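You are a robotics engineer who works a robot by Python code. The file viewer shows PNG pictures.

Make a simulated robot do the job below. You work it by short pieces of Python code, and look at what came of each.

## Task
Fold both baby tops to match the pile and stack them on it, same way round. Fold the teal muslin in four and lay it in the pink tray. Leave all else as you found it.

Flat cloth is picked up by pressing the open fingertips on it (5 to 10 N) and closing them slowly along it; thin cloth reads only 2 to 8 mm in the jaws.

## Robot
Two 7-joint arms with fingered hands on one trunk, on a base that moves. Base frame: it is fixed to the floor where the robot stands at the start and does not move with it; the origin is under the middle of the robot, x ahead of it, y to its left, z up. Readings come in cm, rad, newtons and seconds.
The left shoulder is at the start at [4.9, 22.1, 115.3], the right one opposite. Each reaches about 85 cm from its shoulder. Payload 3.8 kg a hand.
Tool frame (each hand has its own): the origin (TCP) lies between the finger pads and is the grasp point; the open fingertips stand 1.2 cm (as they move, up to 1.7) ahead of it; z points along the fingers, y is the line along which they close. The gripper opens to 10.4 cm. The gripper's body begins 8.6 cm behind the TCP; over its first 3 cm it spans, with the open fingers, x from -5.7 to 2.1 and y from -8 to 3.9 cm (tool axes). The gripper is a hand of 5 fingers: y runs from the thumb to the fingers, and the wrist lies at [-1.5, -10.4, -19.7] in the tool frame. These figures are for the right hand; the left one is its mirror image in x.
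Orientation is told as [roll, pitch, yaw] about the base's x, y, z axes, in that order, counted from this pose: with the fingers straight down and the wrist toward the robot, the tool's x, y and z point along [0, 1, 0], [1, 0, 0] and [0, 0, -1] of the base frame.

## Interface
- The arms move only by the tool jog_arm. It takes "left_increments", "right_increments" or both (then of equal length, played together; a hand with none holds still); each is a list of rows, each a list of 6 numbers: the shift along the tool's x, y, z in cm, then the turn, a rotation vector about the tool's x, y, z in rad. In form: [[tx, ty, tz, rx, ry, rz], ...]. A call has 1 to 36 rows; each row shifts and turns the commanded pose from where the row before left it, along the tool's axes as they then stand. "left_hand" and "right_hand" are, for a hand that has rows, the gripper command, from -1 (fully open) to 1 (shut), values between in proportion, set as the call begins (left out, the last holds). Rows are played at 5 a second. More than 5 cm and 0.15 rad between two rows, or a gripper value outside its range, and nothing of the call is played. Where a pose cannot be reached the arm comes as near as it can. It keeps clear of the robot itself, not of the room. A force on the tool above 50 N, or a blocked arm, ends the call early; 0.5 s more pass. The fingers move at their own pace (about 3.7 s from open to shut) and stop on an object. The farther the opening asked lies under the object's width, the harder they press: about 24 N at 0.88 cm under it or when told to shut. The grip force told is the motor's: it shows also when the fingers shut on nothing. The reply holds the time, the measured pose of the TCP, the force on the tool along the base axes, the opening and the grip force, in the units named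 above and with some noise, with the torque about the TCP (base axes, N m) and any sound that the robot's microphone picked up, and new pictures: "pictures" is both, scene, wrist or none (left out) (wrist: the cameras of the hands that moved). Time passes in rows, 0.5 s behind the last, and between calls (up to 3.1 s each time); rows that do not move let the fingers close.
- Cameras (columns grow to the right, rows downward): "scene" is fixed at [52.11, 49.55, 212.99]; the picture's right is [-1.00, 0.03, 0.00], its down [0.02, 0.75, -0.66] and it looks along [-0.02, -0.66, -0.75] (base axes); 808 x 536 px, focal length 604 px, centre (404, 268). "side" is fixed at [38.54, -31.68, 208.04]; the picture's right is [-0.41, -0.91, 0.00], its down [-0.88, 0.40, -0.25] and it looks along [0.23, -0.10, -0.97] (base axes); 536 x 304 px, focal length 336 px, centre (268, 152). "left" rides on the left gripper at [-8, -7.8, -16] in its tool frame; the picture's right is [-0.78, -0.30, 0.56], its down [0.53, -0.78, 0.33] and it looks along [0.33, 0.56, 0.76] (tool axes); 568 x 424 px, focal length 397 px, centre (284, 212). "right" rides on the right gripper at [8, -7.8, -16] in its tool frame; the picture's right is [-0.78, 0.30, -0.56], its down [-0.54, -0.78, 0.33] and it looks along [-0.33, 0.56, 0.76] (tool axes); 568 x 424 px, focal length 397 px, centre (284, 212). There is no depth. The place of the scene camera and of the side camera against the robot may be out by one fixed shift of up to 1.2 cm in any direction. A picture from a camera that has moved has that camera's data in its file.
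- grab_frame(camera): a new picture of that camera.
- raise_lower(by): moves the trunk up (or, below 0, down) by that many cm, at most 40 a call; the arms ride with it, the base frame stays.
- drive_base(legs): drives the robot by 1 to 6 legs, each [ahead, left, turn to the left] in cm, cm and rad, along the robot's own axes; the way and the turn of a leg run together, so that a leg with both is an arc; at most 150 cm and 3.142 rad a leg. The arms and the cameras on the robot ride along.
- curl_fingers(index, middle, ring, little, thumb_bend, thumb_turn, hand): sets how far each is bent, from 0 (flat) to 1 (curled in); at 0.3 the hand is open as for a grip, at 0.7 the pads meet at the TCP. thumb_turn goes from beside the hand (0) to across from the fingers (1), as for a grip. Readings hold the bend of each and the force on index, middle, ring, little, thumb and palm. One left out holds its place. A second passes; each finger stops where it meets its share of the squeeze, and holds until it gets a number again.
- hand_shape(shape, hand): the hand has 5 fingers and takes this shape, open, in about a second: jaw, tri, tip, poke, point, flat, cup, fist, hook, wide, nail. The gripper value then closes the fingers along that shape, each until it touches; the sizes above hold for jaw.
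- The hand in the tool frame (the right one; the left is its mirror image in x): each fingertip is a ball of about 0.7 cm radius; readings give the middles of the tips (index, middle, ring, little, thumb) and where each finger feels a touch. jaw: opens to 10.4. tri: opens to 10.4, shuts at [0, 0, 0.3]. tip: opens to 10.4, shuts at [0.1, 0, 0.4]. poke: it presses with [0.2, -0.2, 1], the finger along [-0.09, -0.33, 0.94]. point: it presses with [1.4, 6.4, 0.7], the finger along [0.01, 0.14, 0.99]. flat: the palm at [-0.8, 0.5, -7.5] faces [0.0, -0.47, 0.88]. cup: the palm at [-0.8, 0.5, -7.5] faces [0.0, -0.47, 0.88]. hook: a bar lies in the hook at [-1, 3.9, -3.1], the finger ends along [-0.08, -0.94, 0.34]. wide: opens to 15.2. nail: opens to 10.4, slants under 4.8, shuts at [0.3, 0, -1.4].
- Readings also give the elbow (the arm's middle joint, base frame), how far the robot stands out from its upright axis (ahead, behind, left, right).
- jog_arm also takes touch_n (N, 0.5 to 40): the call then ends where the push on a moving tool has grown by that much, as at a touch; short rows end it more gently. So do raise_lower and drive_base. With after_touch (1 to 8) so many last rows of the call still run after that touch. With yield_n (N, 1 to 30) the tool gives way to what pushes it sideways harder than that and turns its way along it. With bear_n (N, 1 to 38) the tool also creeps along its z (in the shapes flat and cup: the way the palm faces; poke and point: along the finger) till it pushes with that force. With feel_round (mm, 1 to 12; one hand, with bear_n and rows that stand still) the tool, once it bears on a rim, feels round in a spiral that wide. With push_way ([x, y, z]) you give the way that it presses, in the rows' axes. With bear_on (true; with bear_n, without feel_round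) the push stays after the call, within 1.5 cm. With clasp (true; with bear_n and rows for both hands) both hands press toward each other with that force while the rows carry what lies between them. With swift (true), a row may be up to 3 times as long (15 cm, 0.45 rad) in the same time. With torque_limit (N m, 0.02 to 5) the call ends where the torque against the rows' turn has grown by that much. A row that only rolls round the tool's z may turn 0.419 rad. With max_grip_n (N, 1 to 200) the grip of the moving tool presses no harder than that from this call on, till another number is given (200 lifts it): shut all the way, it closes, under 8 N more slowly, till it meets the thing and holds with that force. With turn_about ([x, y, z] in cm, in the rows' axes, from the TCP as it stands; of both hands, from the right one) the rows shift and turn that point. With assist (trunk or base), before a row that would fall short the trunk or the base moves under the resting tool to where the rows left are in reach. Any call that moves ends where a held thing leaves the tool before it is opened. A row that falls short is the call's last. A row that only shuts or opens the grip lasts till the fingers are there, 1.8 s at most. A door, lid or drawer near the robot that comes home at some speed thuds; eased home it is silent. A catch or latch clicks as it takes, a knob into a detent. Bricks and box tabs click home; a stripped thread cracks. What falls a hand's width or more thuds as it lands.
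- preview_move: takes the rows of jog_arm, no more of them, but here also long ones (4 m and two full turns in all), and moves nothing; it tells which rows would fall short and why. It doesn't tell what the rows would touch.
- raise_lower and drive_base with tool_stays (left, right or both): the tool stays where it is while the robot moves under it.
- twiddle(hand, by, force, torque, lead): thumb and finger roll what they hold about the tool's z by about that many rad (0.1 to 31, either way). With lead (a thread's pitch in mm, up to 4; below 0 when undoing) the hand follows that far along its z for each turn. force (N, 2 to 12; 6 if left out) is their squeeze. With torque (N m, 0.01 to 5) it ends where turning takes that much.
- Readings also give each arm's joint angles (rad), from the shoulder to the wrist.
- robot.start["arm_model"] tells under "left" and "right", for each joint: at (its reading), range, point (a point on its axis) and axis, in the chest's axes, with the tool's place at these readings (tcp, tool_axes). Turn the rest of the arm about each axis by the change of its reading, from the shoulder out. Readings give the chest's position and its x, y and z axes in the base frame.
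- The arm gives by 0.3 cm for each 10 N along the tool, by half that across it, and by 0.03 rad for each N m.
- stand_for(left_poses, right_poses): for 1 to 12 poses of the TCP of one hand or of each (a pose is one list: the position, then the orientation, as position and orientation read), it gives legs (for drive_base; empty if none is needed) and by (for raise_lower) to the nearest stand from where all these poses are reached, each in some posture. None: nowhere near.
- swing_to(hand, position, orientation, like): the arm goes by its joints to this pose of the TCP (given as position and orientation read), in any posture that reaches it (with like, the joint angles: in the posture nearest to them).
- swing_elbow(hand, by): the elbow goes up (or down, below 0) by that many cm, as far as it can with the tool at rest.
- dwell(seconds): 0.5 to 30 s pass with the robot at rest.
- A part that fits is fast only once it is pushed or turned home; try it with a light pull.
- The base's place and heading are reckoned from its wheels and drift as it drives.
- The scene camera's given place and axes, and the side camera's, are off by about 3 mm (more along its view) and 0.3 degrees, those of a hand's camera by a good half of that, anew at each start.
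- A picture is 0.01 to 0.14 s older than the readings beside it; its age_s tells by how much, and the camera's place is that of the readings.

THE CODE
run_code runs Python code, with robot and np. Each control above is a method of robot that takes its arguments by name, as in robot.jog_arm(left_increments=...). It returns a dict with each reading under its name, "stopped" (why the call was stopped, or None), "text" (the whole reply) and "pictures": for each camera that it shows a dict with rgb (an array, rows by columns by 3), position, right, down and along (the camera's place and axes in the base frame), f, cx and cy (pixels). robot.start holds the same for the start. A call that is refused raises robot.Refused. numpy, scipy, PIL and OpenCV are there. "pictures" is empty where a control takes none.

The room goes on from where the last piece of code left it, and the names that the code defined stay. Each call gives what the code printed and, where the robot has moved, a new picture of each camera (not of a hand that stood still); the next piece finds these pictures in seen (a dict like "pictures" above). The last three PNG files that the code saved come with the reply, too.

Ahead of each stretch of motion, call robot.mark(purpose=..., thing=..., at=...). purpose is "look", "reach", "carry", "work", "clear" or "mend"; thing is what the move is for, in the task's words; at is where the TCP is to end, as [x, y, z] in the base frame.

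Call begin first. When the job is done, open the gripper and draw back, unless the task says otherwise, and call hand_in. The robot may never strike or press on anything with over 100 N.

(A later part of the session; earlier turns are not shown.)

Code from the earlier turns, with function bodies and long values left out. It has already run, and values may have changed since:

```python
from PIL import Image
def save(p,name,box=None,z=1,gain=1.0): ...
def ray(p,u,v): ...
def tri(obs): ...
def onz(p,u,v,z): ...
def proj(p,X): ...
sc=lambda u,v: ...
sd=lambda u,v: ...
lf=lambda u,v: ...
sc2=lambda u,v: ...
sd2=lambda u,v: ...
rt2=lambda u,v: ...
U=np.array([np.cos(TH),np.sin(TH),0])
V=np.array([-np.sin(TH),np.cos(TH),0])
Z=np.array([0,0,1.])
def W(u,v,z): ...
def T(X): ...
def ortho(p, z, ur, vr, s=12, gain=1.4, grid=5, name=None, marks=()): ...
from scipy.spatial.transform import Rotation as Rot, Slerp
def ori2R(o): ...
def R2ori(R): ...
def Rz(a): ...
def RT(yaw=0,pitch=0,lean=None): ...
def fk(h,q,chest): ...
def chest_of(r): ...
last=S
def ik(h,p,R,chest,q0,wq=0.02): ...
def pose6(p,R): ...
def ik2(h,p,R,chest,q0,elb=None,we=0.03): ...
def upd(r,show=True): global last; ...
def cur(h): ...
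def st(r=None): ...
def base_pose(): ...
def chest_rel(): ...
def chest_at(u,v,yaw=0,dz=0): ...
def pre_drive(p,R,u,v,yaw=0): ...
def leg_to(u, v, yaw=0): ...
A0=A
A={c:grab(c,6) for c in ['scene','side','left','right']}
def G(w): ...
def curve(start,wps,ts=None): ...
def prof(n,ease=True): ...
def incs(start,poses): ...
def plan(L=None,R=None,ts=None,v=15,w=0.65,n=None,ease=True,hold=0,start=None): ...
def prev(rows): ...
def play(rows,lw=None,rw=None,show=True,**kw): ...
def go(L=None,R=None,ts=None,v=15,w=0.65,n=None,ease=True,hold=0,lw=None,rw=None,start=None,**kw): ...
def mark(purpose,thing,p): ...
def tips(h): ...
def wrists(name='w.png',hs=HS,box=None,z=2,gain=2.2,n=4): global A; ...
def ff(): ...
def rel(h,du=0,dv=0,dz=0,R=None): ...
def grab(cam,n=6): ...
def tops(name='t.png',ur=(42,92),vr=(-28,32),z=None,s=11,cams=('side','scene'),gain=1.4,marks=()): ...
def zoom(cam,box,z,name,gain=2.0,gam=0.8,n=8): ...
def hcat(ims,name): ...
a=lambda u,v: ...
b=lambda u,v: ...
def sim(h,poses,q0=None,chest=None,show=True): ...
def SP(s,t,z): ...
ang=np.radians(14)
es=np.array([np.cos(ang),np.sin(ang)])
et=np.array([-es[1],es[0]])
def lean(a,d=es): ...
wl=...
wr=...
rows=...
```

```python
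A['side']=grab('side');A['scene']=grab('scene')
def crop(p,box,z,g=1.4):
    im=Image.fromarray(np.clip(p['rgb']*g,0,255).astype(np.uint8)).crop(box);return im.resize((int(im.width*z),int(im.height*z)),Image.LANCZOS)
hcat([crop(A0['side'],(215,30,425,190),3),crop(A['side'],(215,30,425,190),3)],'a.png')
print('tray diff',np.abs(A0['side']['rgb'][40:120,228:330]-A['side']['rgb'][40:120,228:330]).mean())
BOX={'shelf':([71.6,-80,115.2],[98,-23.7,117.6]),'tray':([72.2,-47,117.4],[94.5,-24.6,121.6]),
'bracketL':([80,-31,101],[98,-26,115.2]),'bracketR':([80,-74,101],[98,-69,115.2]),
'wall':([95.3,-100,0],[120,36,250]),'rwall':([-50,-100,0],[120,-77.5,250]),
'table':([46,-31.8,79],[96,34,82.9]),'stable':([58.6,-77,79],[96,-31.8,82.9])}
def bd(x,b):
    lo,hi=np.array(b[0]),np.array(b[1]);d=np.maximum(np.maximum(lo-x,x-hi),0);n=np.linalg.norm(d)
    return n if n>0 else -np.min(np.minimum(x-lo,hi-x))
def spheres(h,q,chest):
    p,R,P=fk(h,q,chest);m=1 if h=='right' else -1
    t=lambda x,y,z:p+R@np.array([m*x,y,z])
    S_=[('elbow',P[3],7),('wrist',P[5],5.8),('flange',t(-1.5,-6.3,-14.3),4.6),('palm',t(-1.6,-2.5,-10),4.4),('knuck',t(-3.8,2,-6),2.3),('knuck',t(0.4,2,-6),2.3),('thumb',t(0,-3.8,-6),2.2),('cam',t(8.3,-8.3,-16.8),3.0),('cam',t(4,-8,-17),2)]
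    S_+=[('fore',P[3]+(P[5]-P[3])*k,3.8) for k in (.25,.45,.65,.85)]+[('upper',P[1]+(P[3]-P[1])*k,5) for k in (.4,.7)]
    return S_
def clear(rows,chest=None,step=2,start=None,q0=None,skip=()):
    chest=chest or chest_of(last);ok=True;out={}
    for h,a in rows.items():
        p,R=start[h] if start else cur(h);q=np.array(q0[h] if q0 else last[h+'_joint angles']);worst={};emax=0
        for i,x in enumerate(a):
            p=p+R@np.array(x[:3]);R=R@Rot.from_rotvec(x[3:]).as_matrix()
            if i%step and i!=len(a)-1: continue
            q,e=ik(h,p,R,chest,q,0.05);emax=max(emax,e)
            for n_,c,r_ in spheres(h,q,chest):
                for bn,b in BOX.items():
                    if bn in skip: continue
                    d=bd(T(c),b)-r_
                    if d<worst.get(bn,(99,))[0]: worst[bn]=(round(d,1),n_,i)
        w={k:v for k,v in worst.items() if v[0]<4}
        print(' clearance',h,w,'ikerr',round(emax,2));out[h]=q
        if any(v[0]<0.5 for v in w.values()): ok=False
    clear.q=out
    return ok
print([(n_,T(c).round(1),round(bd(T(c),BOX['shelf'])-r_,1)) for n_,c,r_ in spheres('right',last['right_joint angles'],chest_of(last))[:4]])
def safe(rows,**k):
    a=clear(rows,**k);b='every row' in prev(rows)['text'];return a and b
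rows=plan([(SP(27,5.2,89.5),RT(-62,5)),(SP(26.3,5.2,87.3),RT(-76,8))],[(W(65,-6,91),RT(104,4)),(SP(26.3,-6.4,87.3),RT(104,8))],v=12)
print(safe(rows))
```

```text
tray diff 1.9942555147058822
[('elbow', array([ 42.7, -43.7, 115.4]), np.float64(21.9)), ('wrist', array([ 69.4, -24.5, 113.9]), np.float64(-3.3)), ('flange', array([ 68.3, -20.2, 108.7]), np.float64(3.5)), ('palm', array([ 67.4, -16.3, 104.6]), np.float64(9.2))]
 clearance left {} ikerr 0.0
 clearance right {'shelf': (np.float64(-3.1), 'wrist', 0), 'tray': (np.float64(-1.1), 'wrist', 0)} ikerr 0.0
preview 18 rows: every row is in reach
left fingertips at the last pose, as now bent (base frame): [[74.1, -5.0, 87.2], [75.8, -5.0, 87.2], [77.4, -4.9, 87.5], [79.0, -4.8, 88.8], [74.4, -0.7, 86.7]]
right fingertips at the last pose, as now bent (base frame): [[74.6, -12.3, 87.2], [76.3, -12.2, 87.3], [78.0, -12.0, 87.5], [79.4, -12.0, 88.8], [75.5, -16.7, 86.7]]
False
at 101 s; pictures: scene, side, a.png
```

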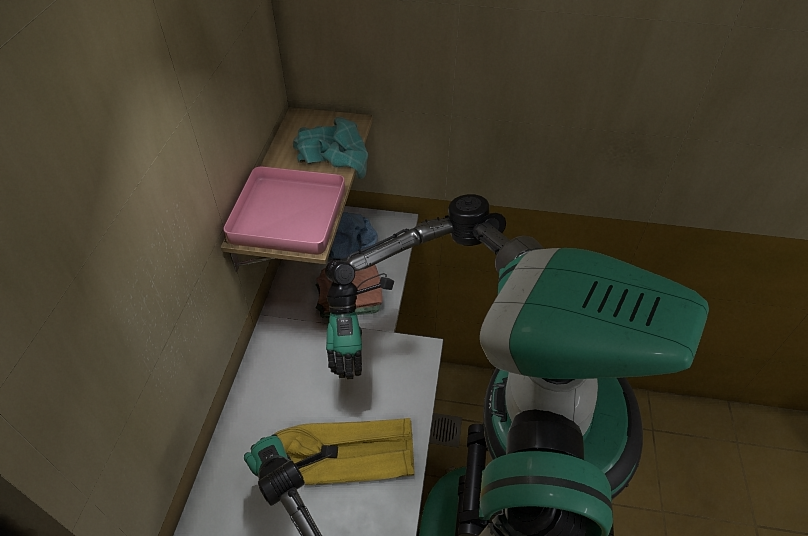

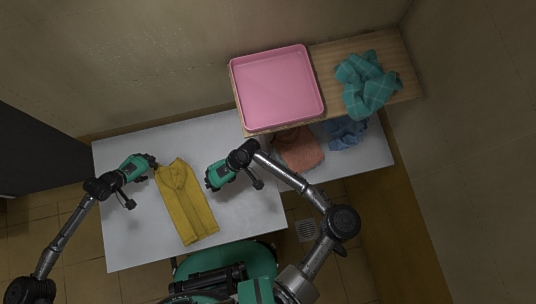

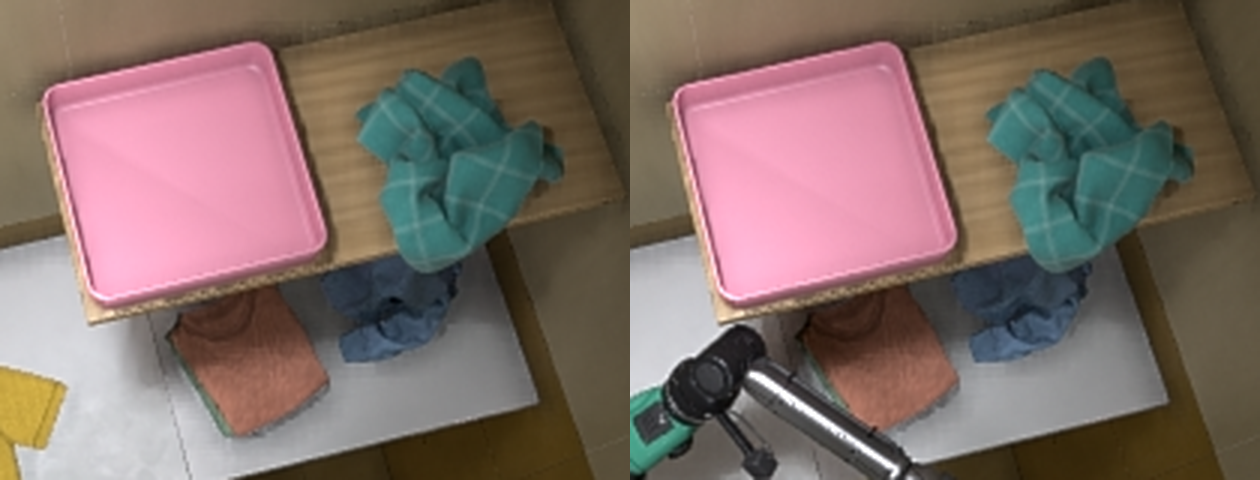

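```python
rows=plan([(SP(27.5,5.2,90),RT(-58,5)),(SP(26.8,5.2,88.8),RT(-68,6)),(SP(26.3,5.2,87.3),RT(-76,8))],[(W(63.5,-9,92),RT(104,4)),(W(68,-3,89),RT(104,6)),(SP(26.3,-6.4,87.3),RT(104,8))],v=12)
clear(rows)
r=play(rows,lw=3.0,rw=3.0)
A['left']=grab('left');A['right']=grab('right')
hcat([ortho(A['left'],83.8,(62,86),(-6,18),28,2.2,grid=2,marks=tips('left')),ortho(A['right'],83.8,(62,86),(-8,16),28,2.2,grid=2,marks=tips('right'))],'b.png')
```

```text
clearance left {} ikerr 0.0
 clearance right {'shelf': (np.float64(-3.0), 'wrist', 0), 'tray': (np.float64(-1.0), 'wrist', 0)} ikerr 0.0
t 104.5 stopped None
  L uvz [73.82 10.72 87.25] rpy [ -0.  -8. -76.] F [ 0.6 -0.4 -0.2] w 3.1 g 0.1 elb [ 45.  42. 107.] q [ 0.91  0.75 -1.02  1.55  1.61 -0.97 -0.84]
  R uvz [76.67 -0.58 87.26] rpy [  0.  -8. 104.] F [-0.1  0.  -0.2] w 2.85 g 0.0 elb [ 52. -28. 111.] q [ 1.23  0.35 -1.32  0.94  1.99 -1.25 -1.45]
  TEXT: ["left joints allow a turn about the tool's z of: [2.269, -3.491]", "right joints allow a turn about the tool's z of: [3.84, -0.349]", 'stops so far: 1']
at 104 s; pictures: scene, right, left, side, b.png
```

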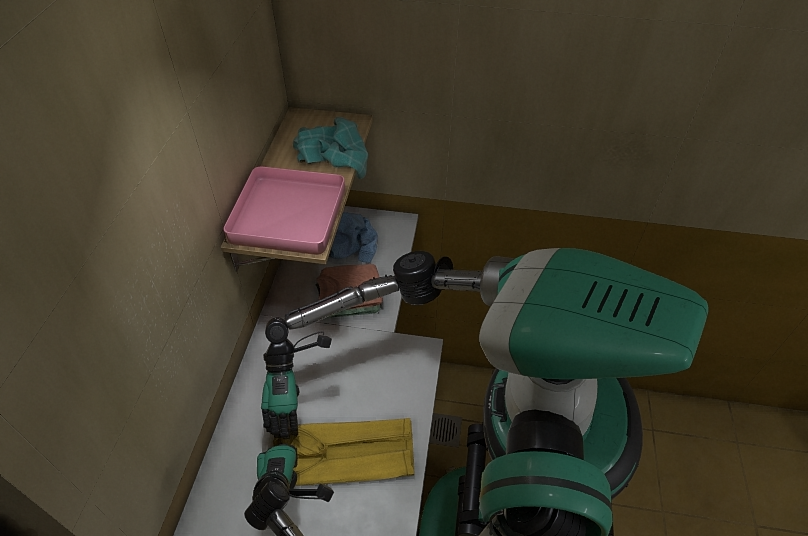

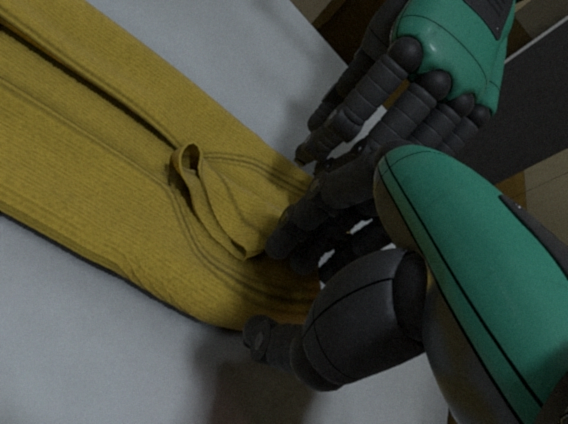

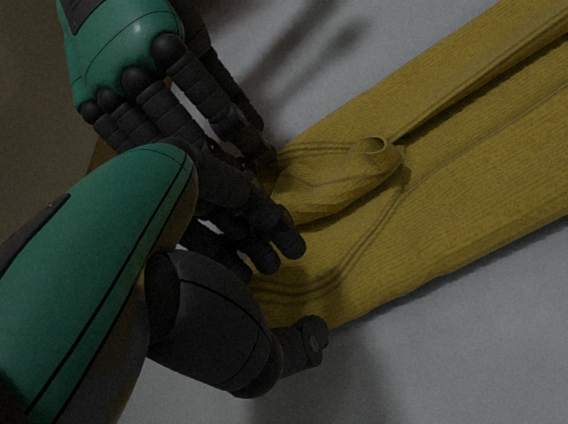

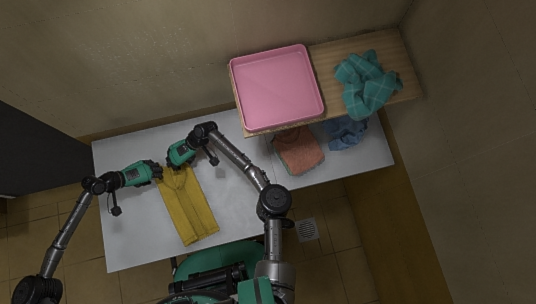

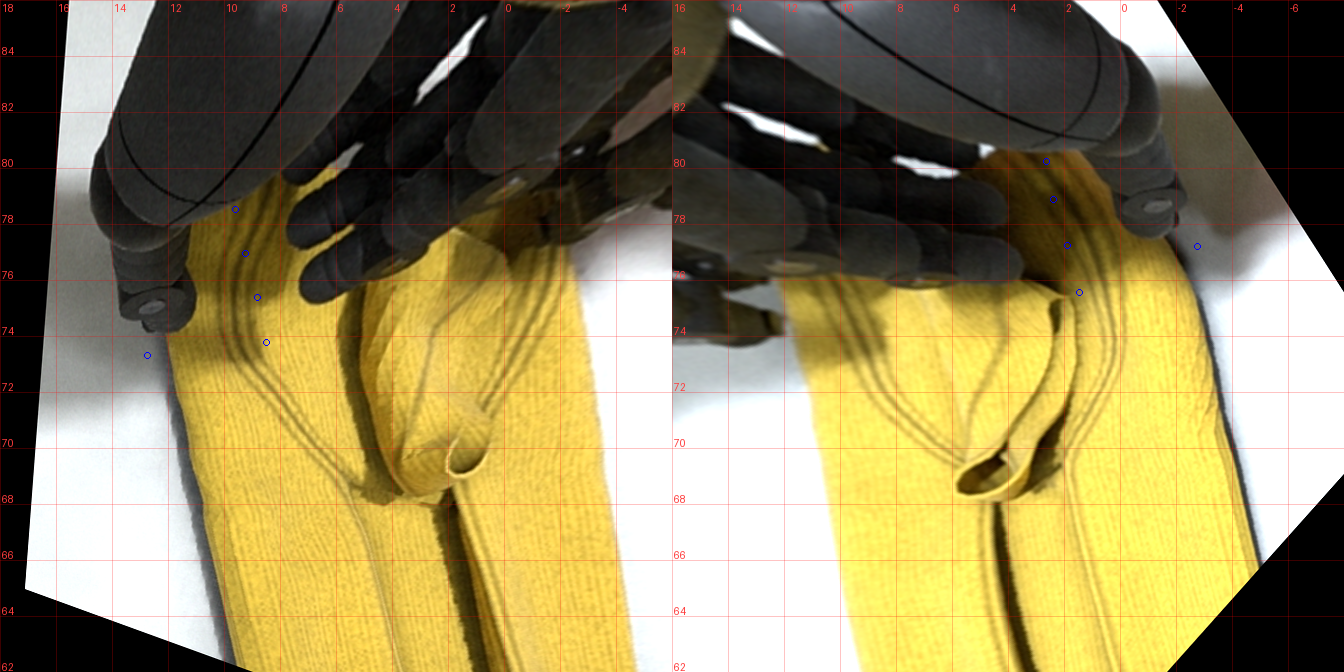

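```python
r=go([(SP(25.6,5.1,84.9),RT(-76,7))],[(SP(25.6,-6.6,85.1),RT(104,7))],n=5,hold=4,bear_n=7)
mark('work','yellow baby top, fold in half',SP(9,5,87))
def relS(h,ds,dt,dz=0):
    d=ds*es+dt*et;return rel(h,d[0],d[1],dz)
r=go([relS('left',0,-0.7)],[relS('right',0,0.7)],n=3,ease=False,hold=4,bear_n=7,lw=0,rw=0,max_grip_n=12)
print(last['left_fingertips'],last['right_fingertips'])
wrists('a.png',gain=2.0)
r=go([(SP(25,4.6,87),RT(-76,12)),(SP(23.5,4.9,89.5),RT(-76,18,lean(6)))],[(SP(25,-6.1,87),RT(104,12)),(SP(23.5,-6.4,89.5),RT(104,18,lean(6)))],v=6)
wrists('b.png',gain=2.0);zoom('scene',(240,390,430,510),6,'c.png',1.8,n=8)
```

```text
t 106.5 stopped None
  L uvz [73.33 10.17 84.01] rpy [  0.  -7. -76.] F [0.4 1.  8.8] w 2.79 g 0.0 elb [ 45.  41. 106.] q [ 0.86  0.72 -1.04  1.52  1.57 -0.93 -0.86]
  R uvz [76.02 -0.65 84.04] rpy [ -0.  -7. 104.] F [ 1.9 -1.   7.3] w 2.94 g 0.0 elb [ 52. -27. 110.] q [ 1.18  0.34 -1.32  0.92  1.95 -1.21 -1.48]
  TEXT: ["left joints allow a turn about the tool's z of: [2.269, -2.618]", "right joints allow a turn about the tool's z of: [0.873, -0.349]", 'stops so far: 1']
t 108.4 stopped None
  L uvz [73.49  9.43 83.92] rpy [  0.  -8. -76.] F [-0.1 -0.9  7.1] w 0.0 g 12.5 elb [ 45.  41. 106.] q [ 0.86  0.7  -1.04  1.51  1.57 -0.92 -0.86]
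  R uvz [75.8   0.09 84.22] rpy [ -0.  -7. 104.] F [0.7 1.7 6.7] w 0.0 g 12.8 elb [ 52. -27. 110.] q [ 1.18  0.33 -1.32  0.93  1.95 -1.2  -1.46]
  TEXT: ["left joints allow a turn about the tool's z of: [2.269, -2.793]", "right joints allow a turn about the tool's z of: [0.873, -0.349]", 'stops so far: 1']
[[-0.51, 0.61, 0.53], [1.14, 0.76, 0.47], [2.73, -0.04, -0.02], [4.18, 0.09, -1.25], [0.09, -0.9, 0.41]] [[0.58, 0.68, 0.45], [-1.12, 0.53, 0.39], [-2.77, 0.06, 0.06], [-4.26, 0.19, -1.17], [0.01, -0.89, 0.37]]
t 110.8 stopped None
  L uvz [71.2   9.82 89.12] rpy [  6. -18. -78.] F [ 0.6 -0.4 -0.2] w 0.0 g 12.3 elb [ 41.  45. 107.] q [ 0.73  0.87 -0.92  1.76  1.67 -0.79 -0.94]
  R uvz [74.01 -1.42 89.08] rpy [ -6. -18. 106.] F [ 0.2  0.1 -0.3] w 0.0 g 12.0 elb [ 49. -33. 109.] q [ 1.1   0.53 -1.18  1.2   2.05 -1.19 -1.52]
  TEXT: ["left joints allow a turn about the tool's z of: [2.618, -2.618]", "right joints allow a turn about the tool's z of: [0.873, -1.745]", 'stops so far: 1']
at 111 s; pictures: scene, right, left, side, a.png, b.png, c.png
```

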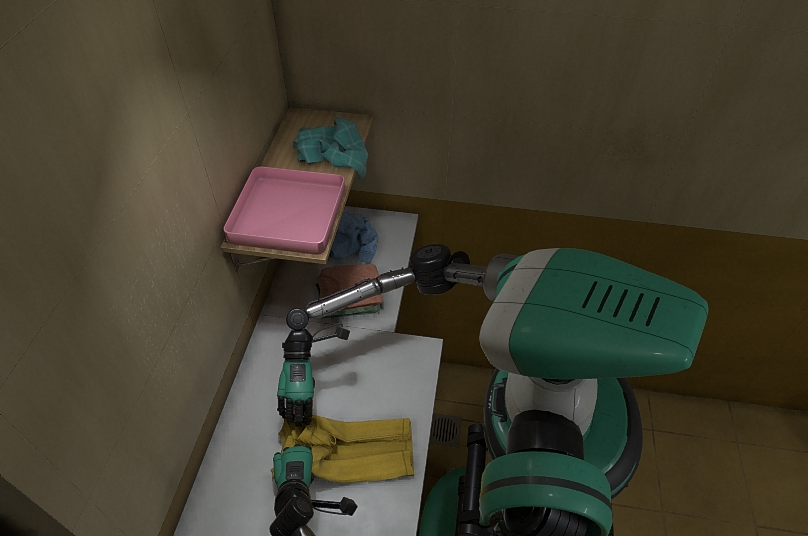

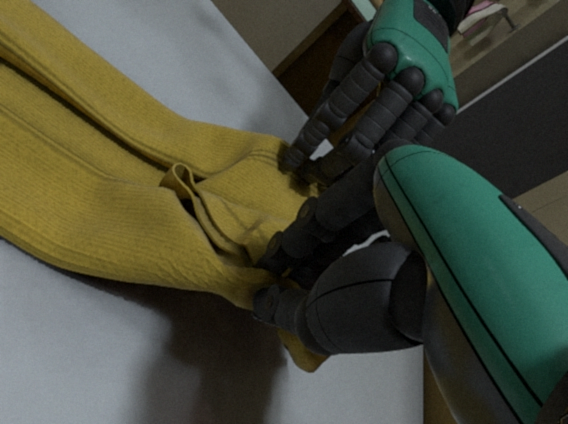

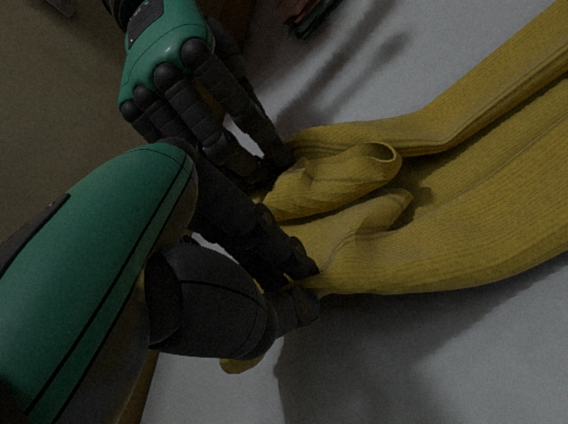

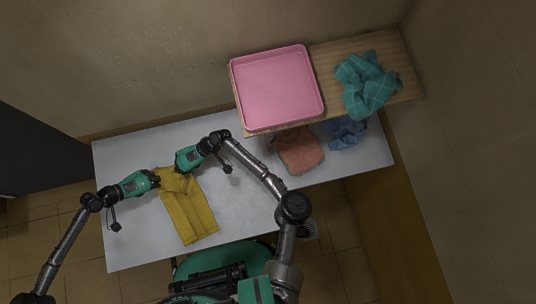

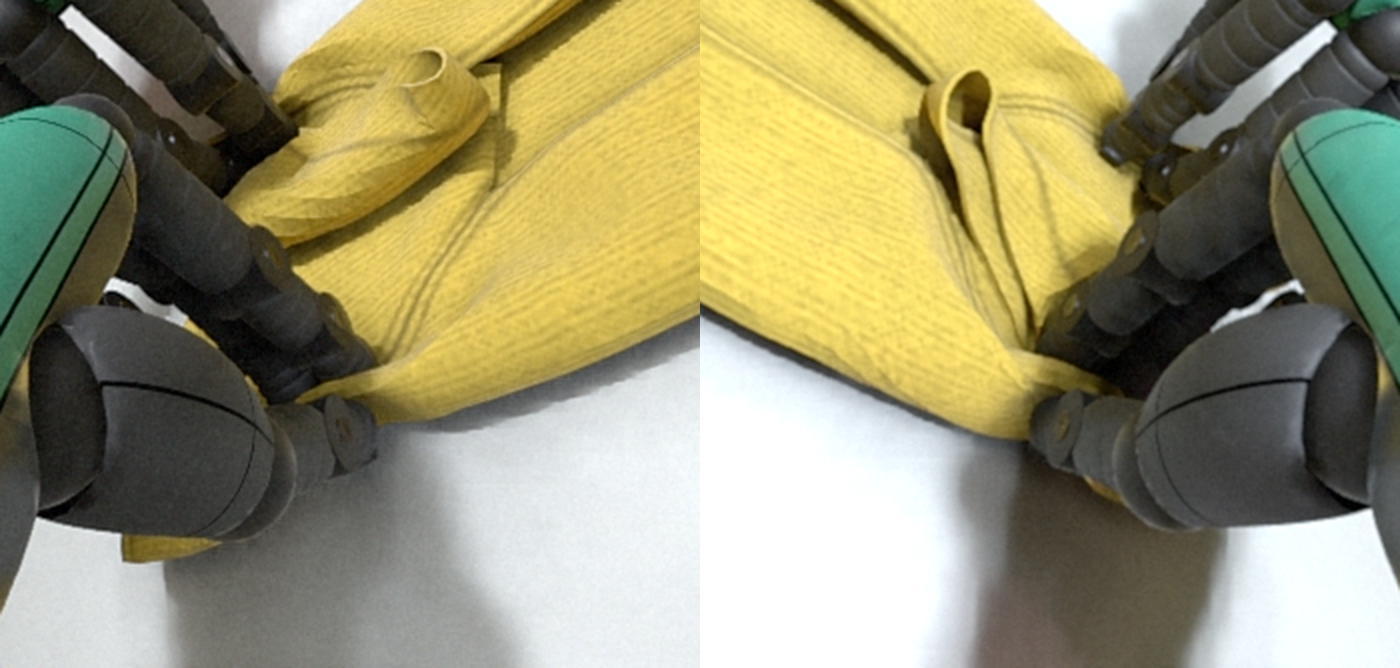

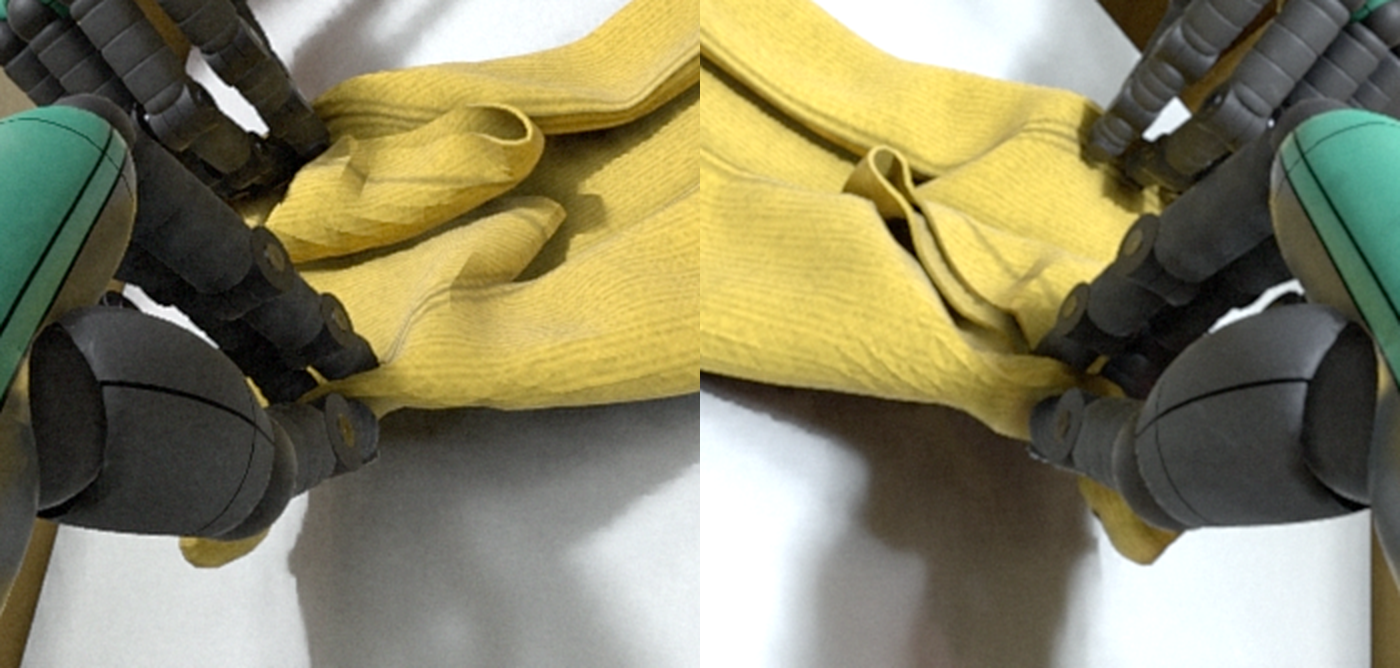

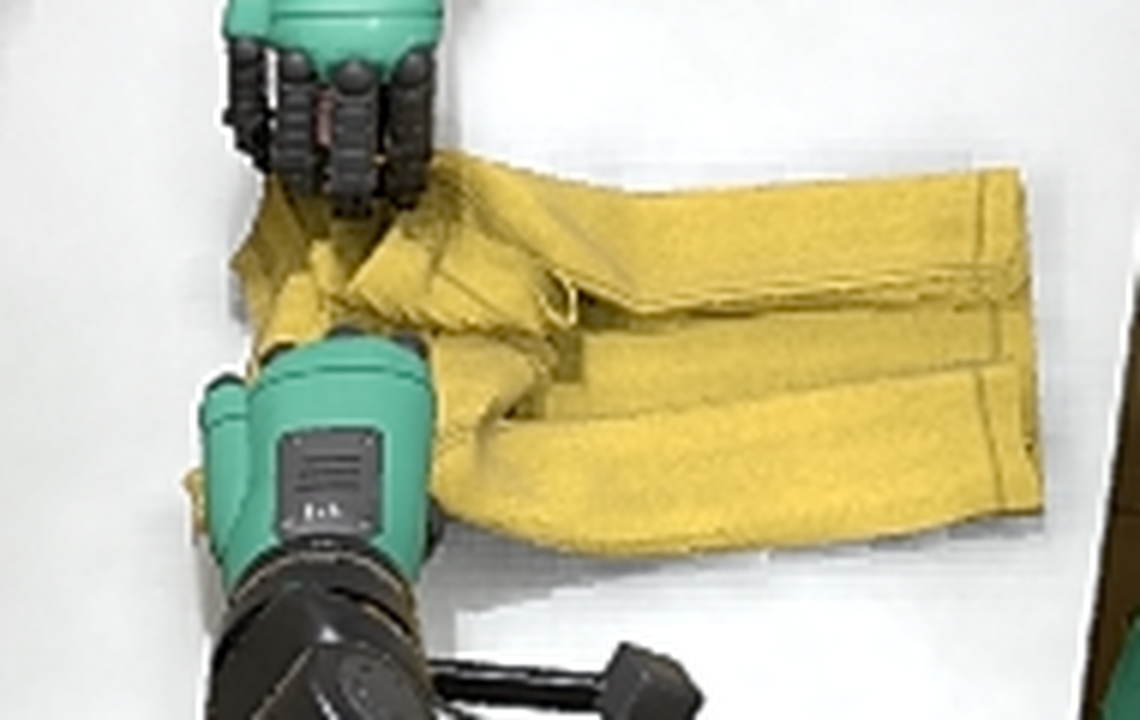

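```python
def flipR(sg,pitch,roll,yaw0=14):
    # sg=-1 left, +1 right; roll takes 'up' toward the hem end
    a=np.radians(yaw0);d=np.cos(a)*U+np.sin(a)*V
    return Rot.from_rotvec(np.radians(roll)*np.cross(-Z,d)).as_matrix()@RT(yaw0+sg*90,pitch)
K=[(20.5,93.5,5.3,35,28),(16.8,95.8,5.6,52,72),(13.5,95,5.8,60,118),(10.8,92.3,5.9,74,155),(9,89.5,5.9,88,172)]
wl=[(SP(s,t-0.75,z),flipR(-1,p_,r_)) for s,z,t,p_,r_ in K];wr=[(SP(s,-t-0.75,z),flipR(1,p_,r_)) for s,z,t,p_,r_ in K]
sim('left',wl);sim('right',wr)
rows=plan(wl,wr,v=8)
print(safe(rows))
```

```text
[68.  9. 94.] q [ 0.11  0.61 -0.25  2.    1.57 -0.88 -1.48] err 0.0 elb [30. 40. 98.] wr [ 60.  27. 103.]
[65.  8. 96.] q [-0.13  0.31 -0.02  2.02  1.77 -1.16 -2.58] err 0.0 elb [24. 33. 94.] wr [56. 29. 98.]
[61.  7. 95.] q [-0.16  0.42 -0.07  2.2   1.57 -1.19 -2.99] err 5.75 elb [23. 36. 95.] wr [ 54.  27. 103.]
[59.  7. 92.] q [ 0.33  1.16 -0.92  2.06 -0.82  0.6  -1.18] err 0.0 elb [ 32.  50. 109.] wr [54. 28. 97.]
[57.  6. 90.] q [ 0.42  1.2  -1.03  2.18 -1.45  0.52 -0.83] err 0.0 elb [ 33.  50. 110.] wr [52. 26. 99.]
[71. -2. 94.] q [ 0.6   0.49 -0.52  1.48  1.9  -1.32 -1.83] err 0.0 elb [ 42. -33. 100.] wr [ 72. -22. 103.]
[67. -3. 96.] q [ 0.38  0.39 -0.27  1.5   2.02 -1.59 -2.69] err 0.0 elb [ 37. -31.  97.] wr [ 70. -25.  98.]
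[64. -4. 95.] q [ 0.26  0.06  0.09  1.72  1.63 -2.   -2.99] err 7.45 elb [ 35. -22.  94.] wr [ 66. -25. 102.]
[62. -5. 92.] q [ 0.89  0.91 -1.28  1.55 -0.7   1.26 -1.35] err 0.0 elb [ 41. -42. 109.] wr [ 68. -26.  97.]
[60. -5. 90.] q [ 0.83  0.99 -1.21  1.73 -1.03  1.12 -1.41] err 0.0 elb [ 39. -43. 109.] wr [ 65. -24.  99.]
 clearance left {'table': (np.float64(1.6), 'cam', 16)} ikerr 6.03
 clearance right {'shelf': (np.float64(3.7), 'wrist', 24), 'bracketL': (np.float64(2.5), 'wrist', 4), 'table': (np.float64(1.6), 'cam', 16)} ikerr 14.57
preview 35 rows: left hand would fall short: row 18, 19, 20, 21, 22, 23, 24, 25, 26, 27, 28, 29, 30, 31, 32 (row 18: joint 7 at its end (1 is at the shoulder); short by 0.2 cm and 0.052 rad; another posture of the arm reaches the last pose; with assist the robot looks for a place from which the rows are in reach)
right hand would fall short: row 18, 19, 20, 21, 22, 23, 24, 25, 26, 27, 28, 29, 30, 31, 32 (row 18: joint 6, 7 at its end (1 is at the shoulder); short by 0.4 cm and 0.087 rad; another posture of the arm reaches the last pose; with assist the robot looks for a place from which the rows are in reach)
left fingertips at the last pose, as now bent (base frame): [[58.0, -4.4, 88.8], [56.2, -4.5, 89.1], [54.6, -4.1, 89.9], [53.1, -3.0, 89.9], [57.5, -4.3, 90.4]]
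right fingertips at the last pose, as now bent (base frame): [[58.5, -15.1, 88.7], [56.8, -15.2, 89.0], [55.2, -15.7, 89.8], [53.8, -17.1, 89.8], [58.1, -15.2, 90.2]]
False
at 111 s; pictures: scene, side
```

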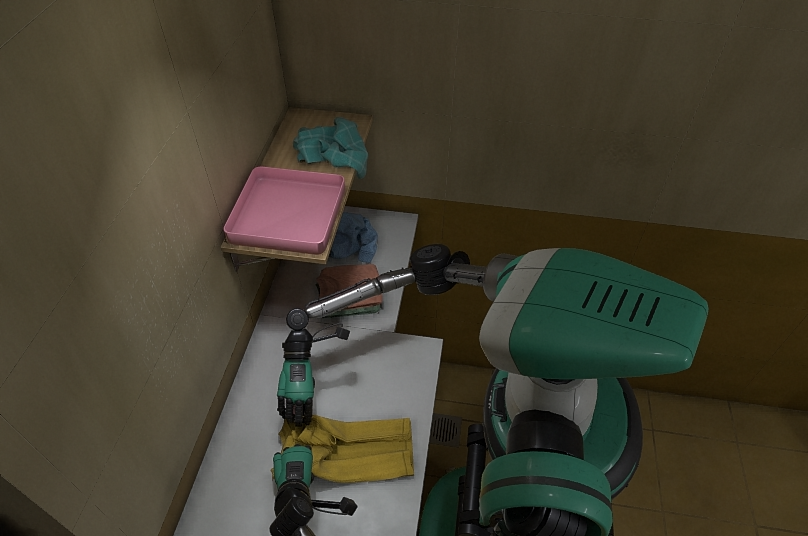

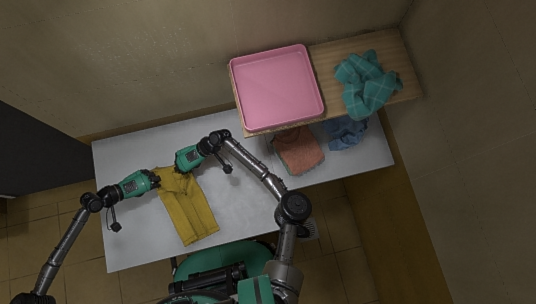

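```python
zoom('side',(140,145,220,225),12,'a.png',1.6,n=12)
zoom('scene',(260,395,350,490),10,'b.png',1.9,n=12)
```

```text
at 111 s; pictures: a.png, b.png
```

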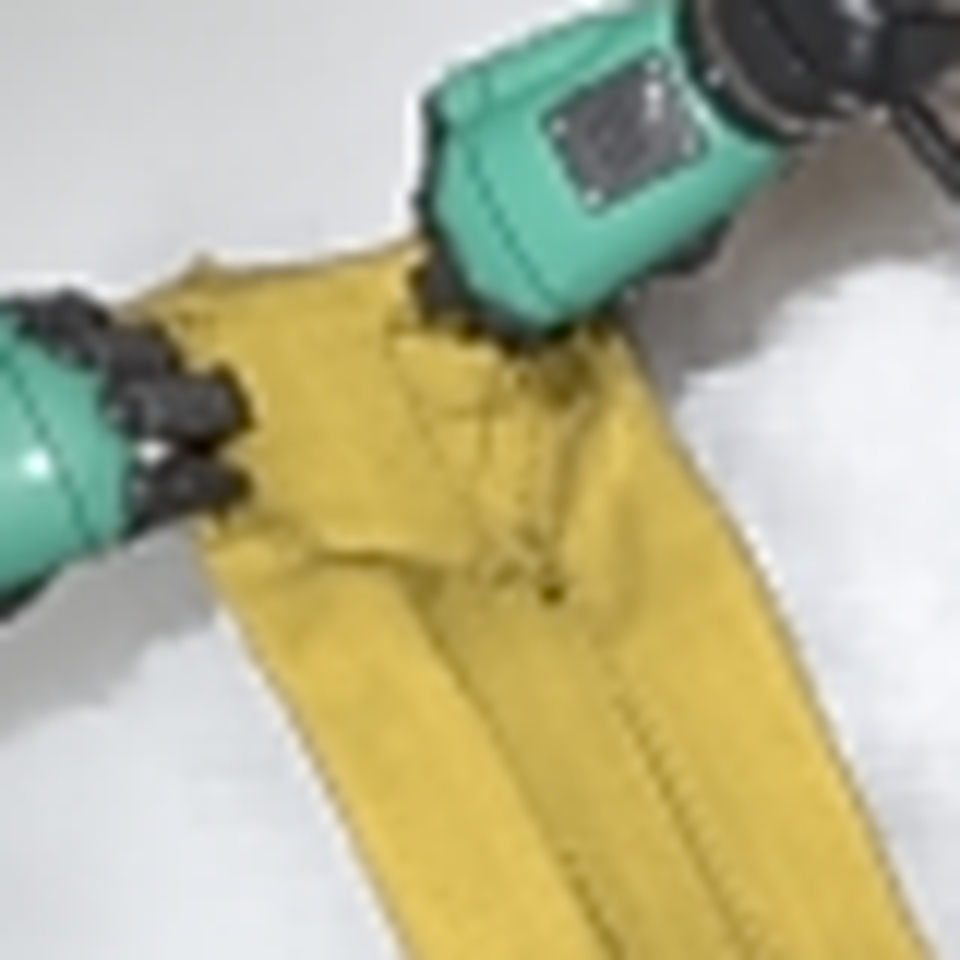

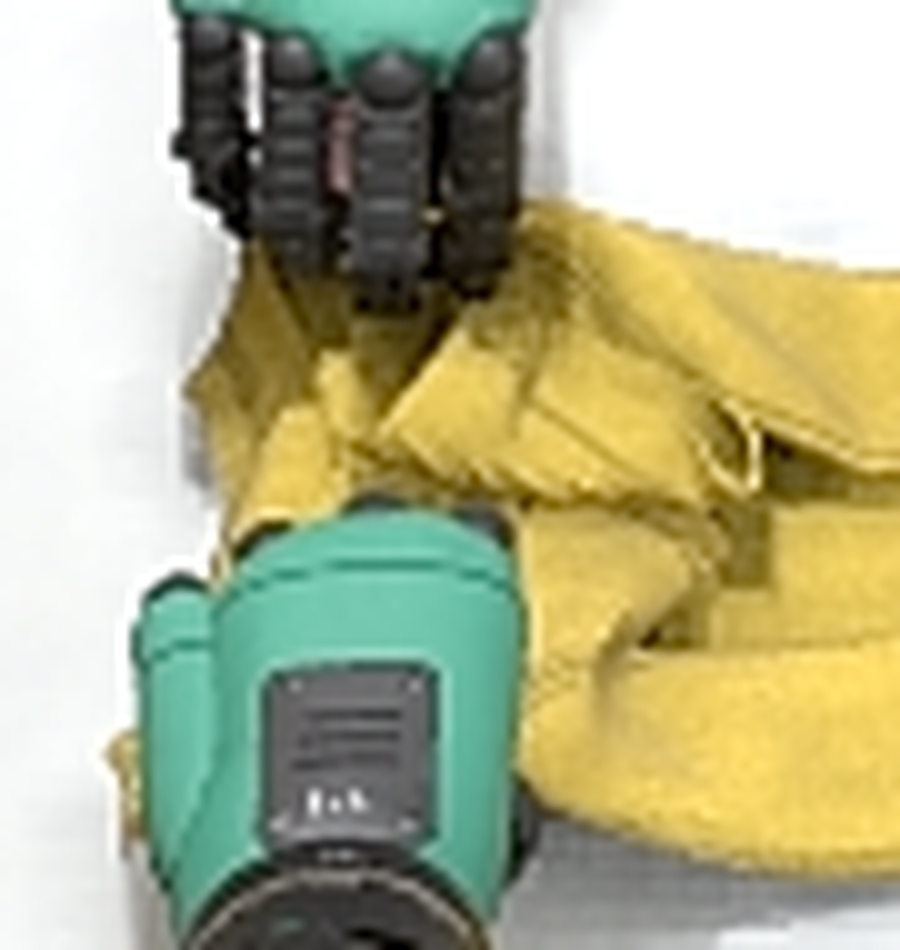

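```python
mark('mend','yellow baby top, lay the neck end flat',SP(26,4.5,85))
K=[(25.5,91.3,6.2,20,22),(27.8,90.2,6.3,20,26),(27.3,87.3,6.0,16,16),(26.2,85.1,5.2,10,4)]
wl=[(SP(s,t-0.75,z),flipR(-1,p_,r_)) for s,z,t,p_,r_ in K];wr=[(SP(s,-t-0.75,z),flipR(1,p_,r_)) for s,z,t,p_,r_ in K]
rows=plan(wl,wr,v=6)
if safe(rows):
    r=play(rows)
    zoom('side',(140,145,230,255),9,'a.png',1.6,n=12);zoom('scene',(240,390,430,510),6,'b.png',1.8,n=8)
```

```text
clearance left {} ikerr 0.0
 clearance right {'bracketL': (np.float64(2.5), 'wrist', 6)} ikerr 0.0
preview 15 rows: every row is in reach
left fingertips at the last pose, as now bent (base frame): [[73.9, -4.3, 84.6], [75.7, -4.2, 84.7], [77.3, -3.4, 85.2], [78.6, -3.2, 86.5], [74.5, -2.8, 84.5]]
right fingertips at the last pose, as now bent (base frame): [[74.5, -13.2, 84.7], [76.2, -13.2, 84.8], [78.0, -13.7, 85.2], [79.3, -13.7, 86.6], [75.2, -14.6, 84.6]]
t 114.3 stopped None
  L uvz [73.96  9.92 85.03] rpy [  4. -10. -77.] F [ 0.3 -0.4  0.1] w 0.0 g 12.3 elb [ 44.  42. 106.] q [ 0.83  0.74 -1.    1.57  1.56 -0.87 -0.9 ]
  R uvz [76.48 -0.14 85.05] rpy [ -4. -10. 104.] F [ 0.3 -0.3  0.3] w 0.0 g 11.7 elb [ 51. -29. 109.] q [ 1.14  0.38 -1.25  1.    1.94 -1.17 -1.51]
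  TEXT: ["left joints allow a turn about the tool's z of: [2.443, -2.967]", "right joints allow a turn about the tool's z of: [0.873, -0.524]", 'stops so far: 1']
at 114 s; pictures: scene, right, left, side, a.png, b.png
```

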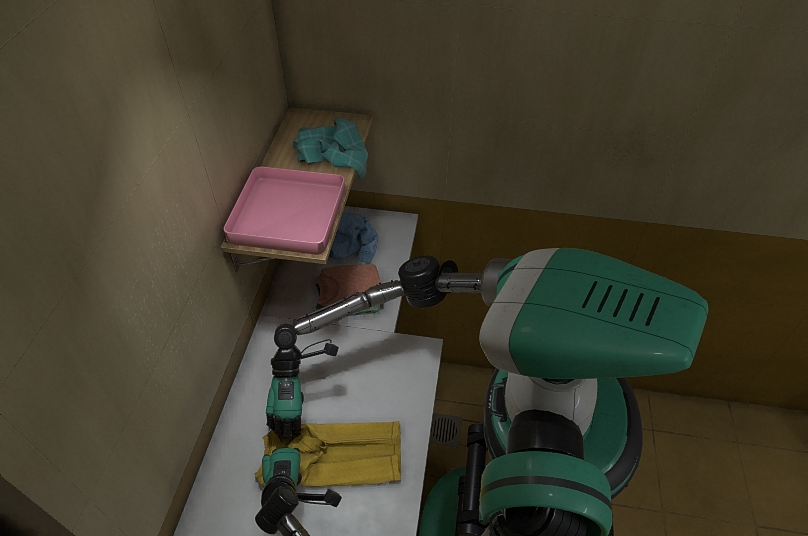

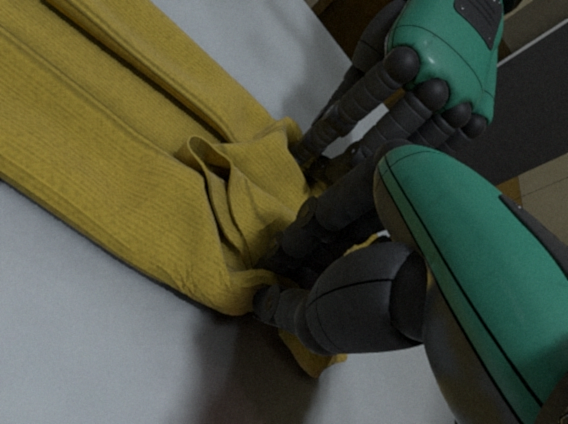

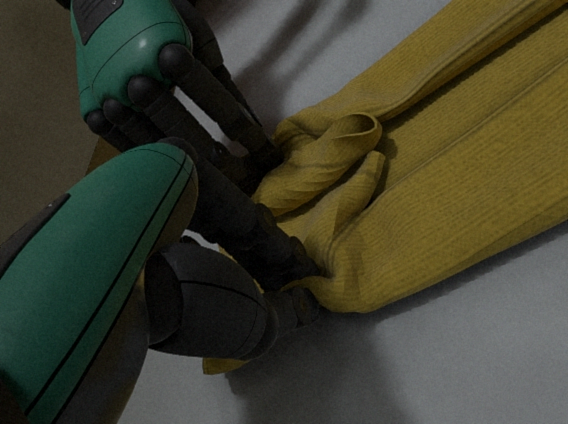

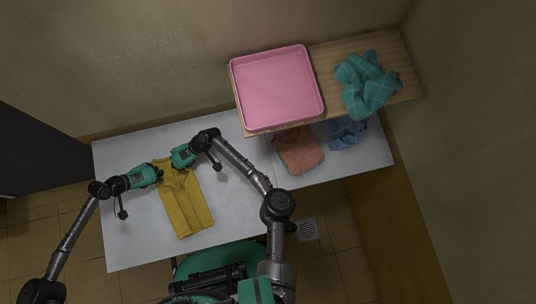

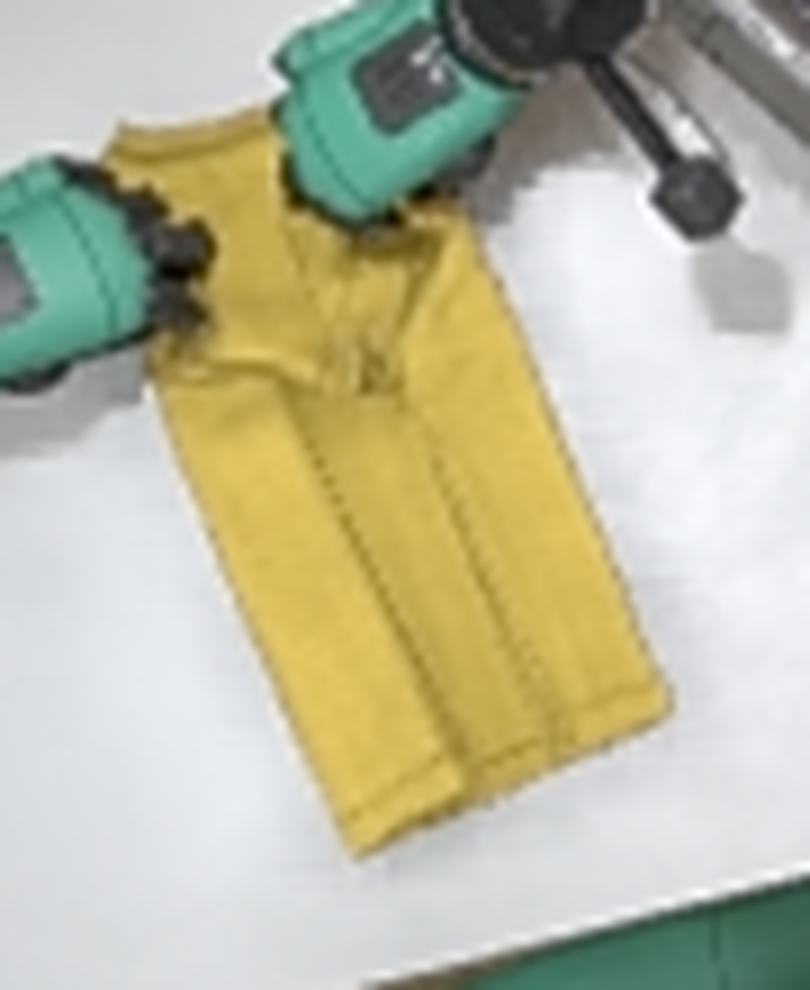

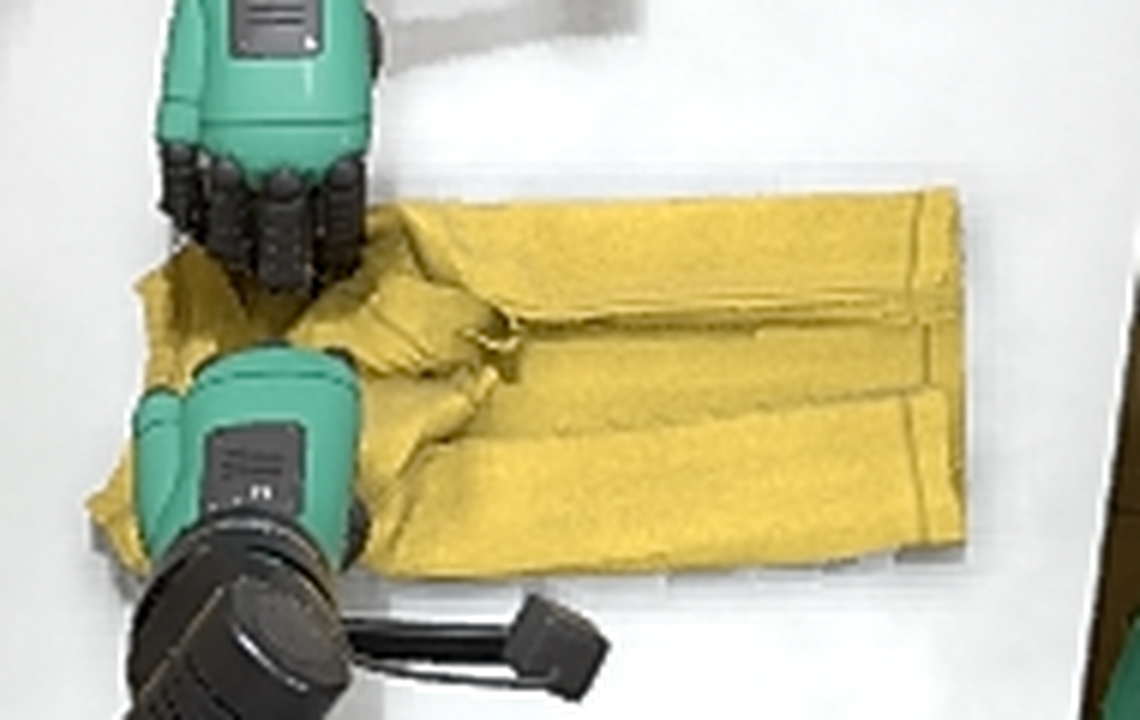

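```python
r=go([(SP(27.9,4.45,85.1),flipR(-1,8,0))],[(SP(27.9,-5.95,85.1),flipR(1,8,0))],n=4)
mark('reach','yellow baby top, both side folds at the hem',SP(4.7,5,84.3))
K=[(28,85.4,5.4,8),(27.5,88,5.8,8),(17,90,6.2,8),(4.8,87.3,5.8,8)]
wl=[(SP(s,t-0.5,z),flipR(-1,p_,0)) for s,z,t,p_ in K];wr=[(SP(s,-t-0.5,z),flipR(1,p_,0)) for s,z,t,p_ in K]
rows=plan(wl,wr,ts=[5,8,14,21],n=21,ease=False)
if safe(rows):
    r=play(rows,lw=2.6,rw=2.6)
    tops('c.png',ur=(44,90),vr=(-16,20),s=18,z=83.6)
    A['left']=grab('left');A['right']=grab('right')
    hcat([ortho(A['left'],83.8,(46,66),(-10,14),28,2.2,grid=2,marks=tips('left')),ortho(A['right'],83.8,(46,66),(-12,12),28,2.2,grid=2,marks=tips('right'))],'b.png')
```

```text
t 115.7 stopped None
  L uvz [75.53 10.36 85.11] rpy [  0.  -8. -76.] F [ 0.3 -0.3 -0.2] w 0.0 g 11.5 elb [ 46.  40. 106.] q [ 0.89  0.67 -1.    1.43  1.61 -0.97 -0.93]
  R uvz [78.12  0.38 85.12] rpy [  0.  -8. 104.] F [-0.2 -0.3 -0.3] w 0.0 g 12.4 elb [ 53. -24. 110.] q [ 1.21  0.22 -1.26  0.72  1.94 -1.29 -1.54]
  TEXT: ["left joints allow a turn about the tool's z of: [2.094, -3.665]", "right joints allow a turn about the tool's z of: [0.873, -0.175]", 'stops so far: 1']
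 clearance left {} ikerr 0.0
 clearance right {} ikerr 0.0
preview 21 rows: every row is in reach
left fingertips at the last pose, as now bent (base frame): [[52.5, -4.8, 87.0], [54.3, -4.7, 87.0], [56.0, -3.9, 87.4], [57.4, -3.8, 88.6], [53.1, -3.3, 86.9]]
right fingertips at the last pose, as now bent (base frame): [[53.1, -15.0, 86.8], [54.9, -15.0, 86.8], [56.6, -15.6, 87.1], [58.1, -15.4, 88.4], [53.8, -16.5, 86.7]]
t 120.4 stopped None
  L uvz [53.05  5.56 87.35] rpy [ -0.  -8. -76.] F [ 0.2 -0.3 -0.1] w 2.73 g 0.1 elb [ 37.  48. 108.] q [ 0.61  1.05 -1.11  2.33  1.07 -0.77 -0.21]
  R uvz [55.72 -5.84 87.17] rpy [ -0.  -8. 104.] F [-0.3  0.2 -0.6] w 2.64 g 0.0 elb [ 40. -44. 112.] q [ 0.99  1.02 -1.34  2.03  1.81 -0.95 -1.11]
  TEXT: ["left joints allow a turn about the tool's z of: [3.491, -2.094]", "right joints allow a turn about the tool's z of: [2.443, -2.618]", 'stops so far: 1']
at 120 s; pictures: scene, right, left, side, c.png, b.png
```

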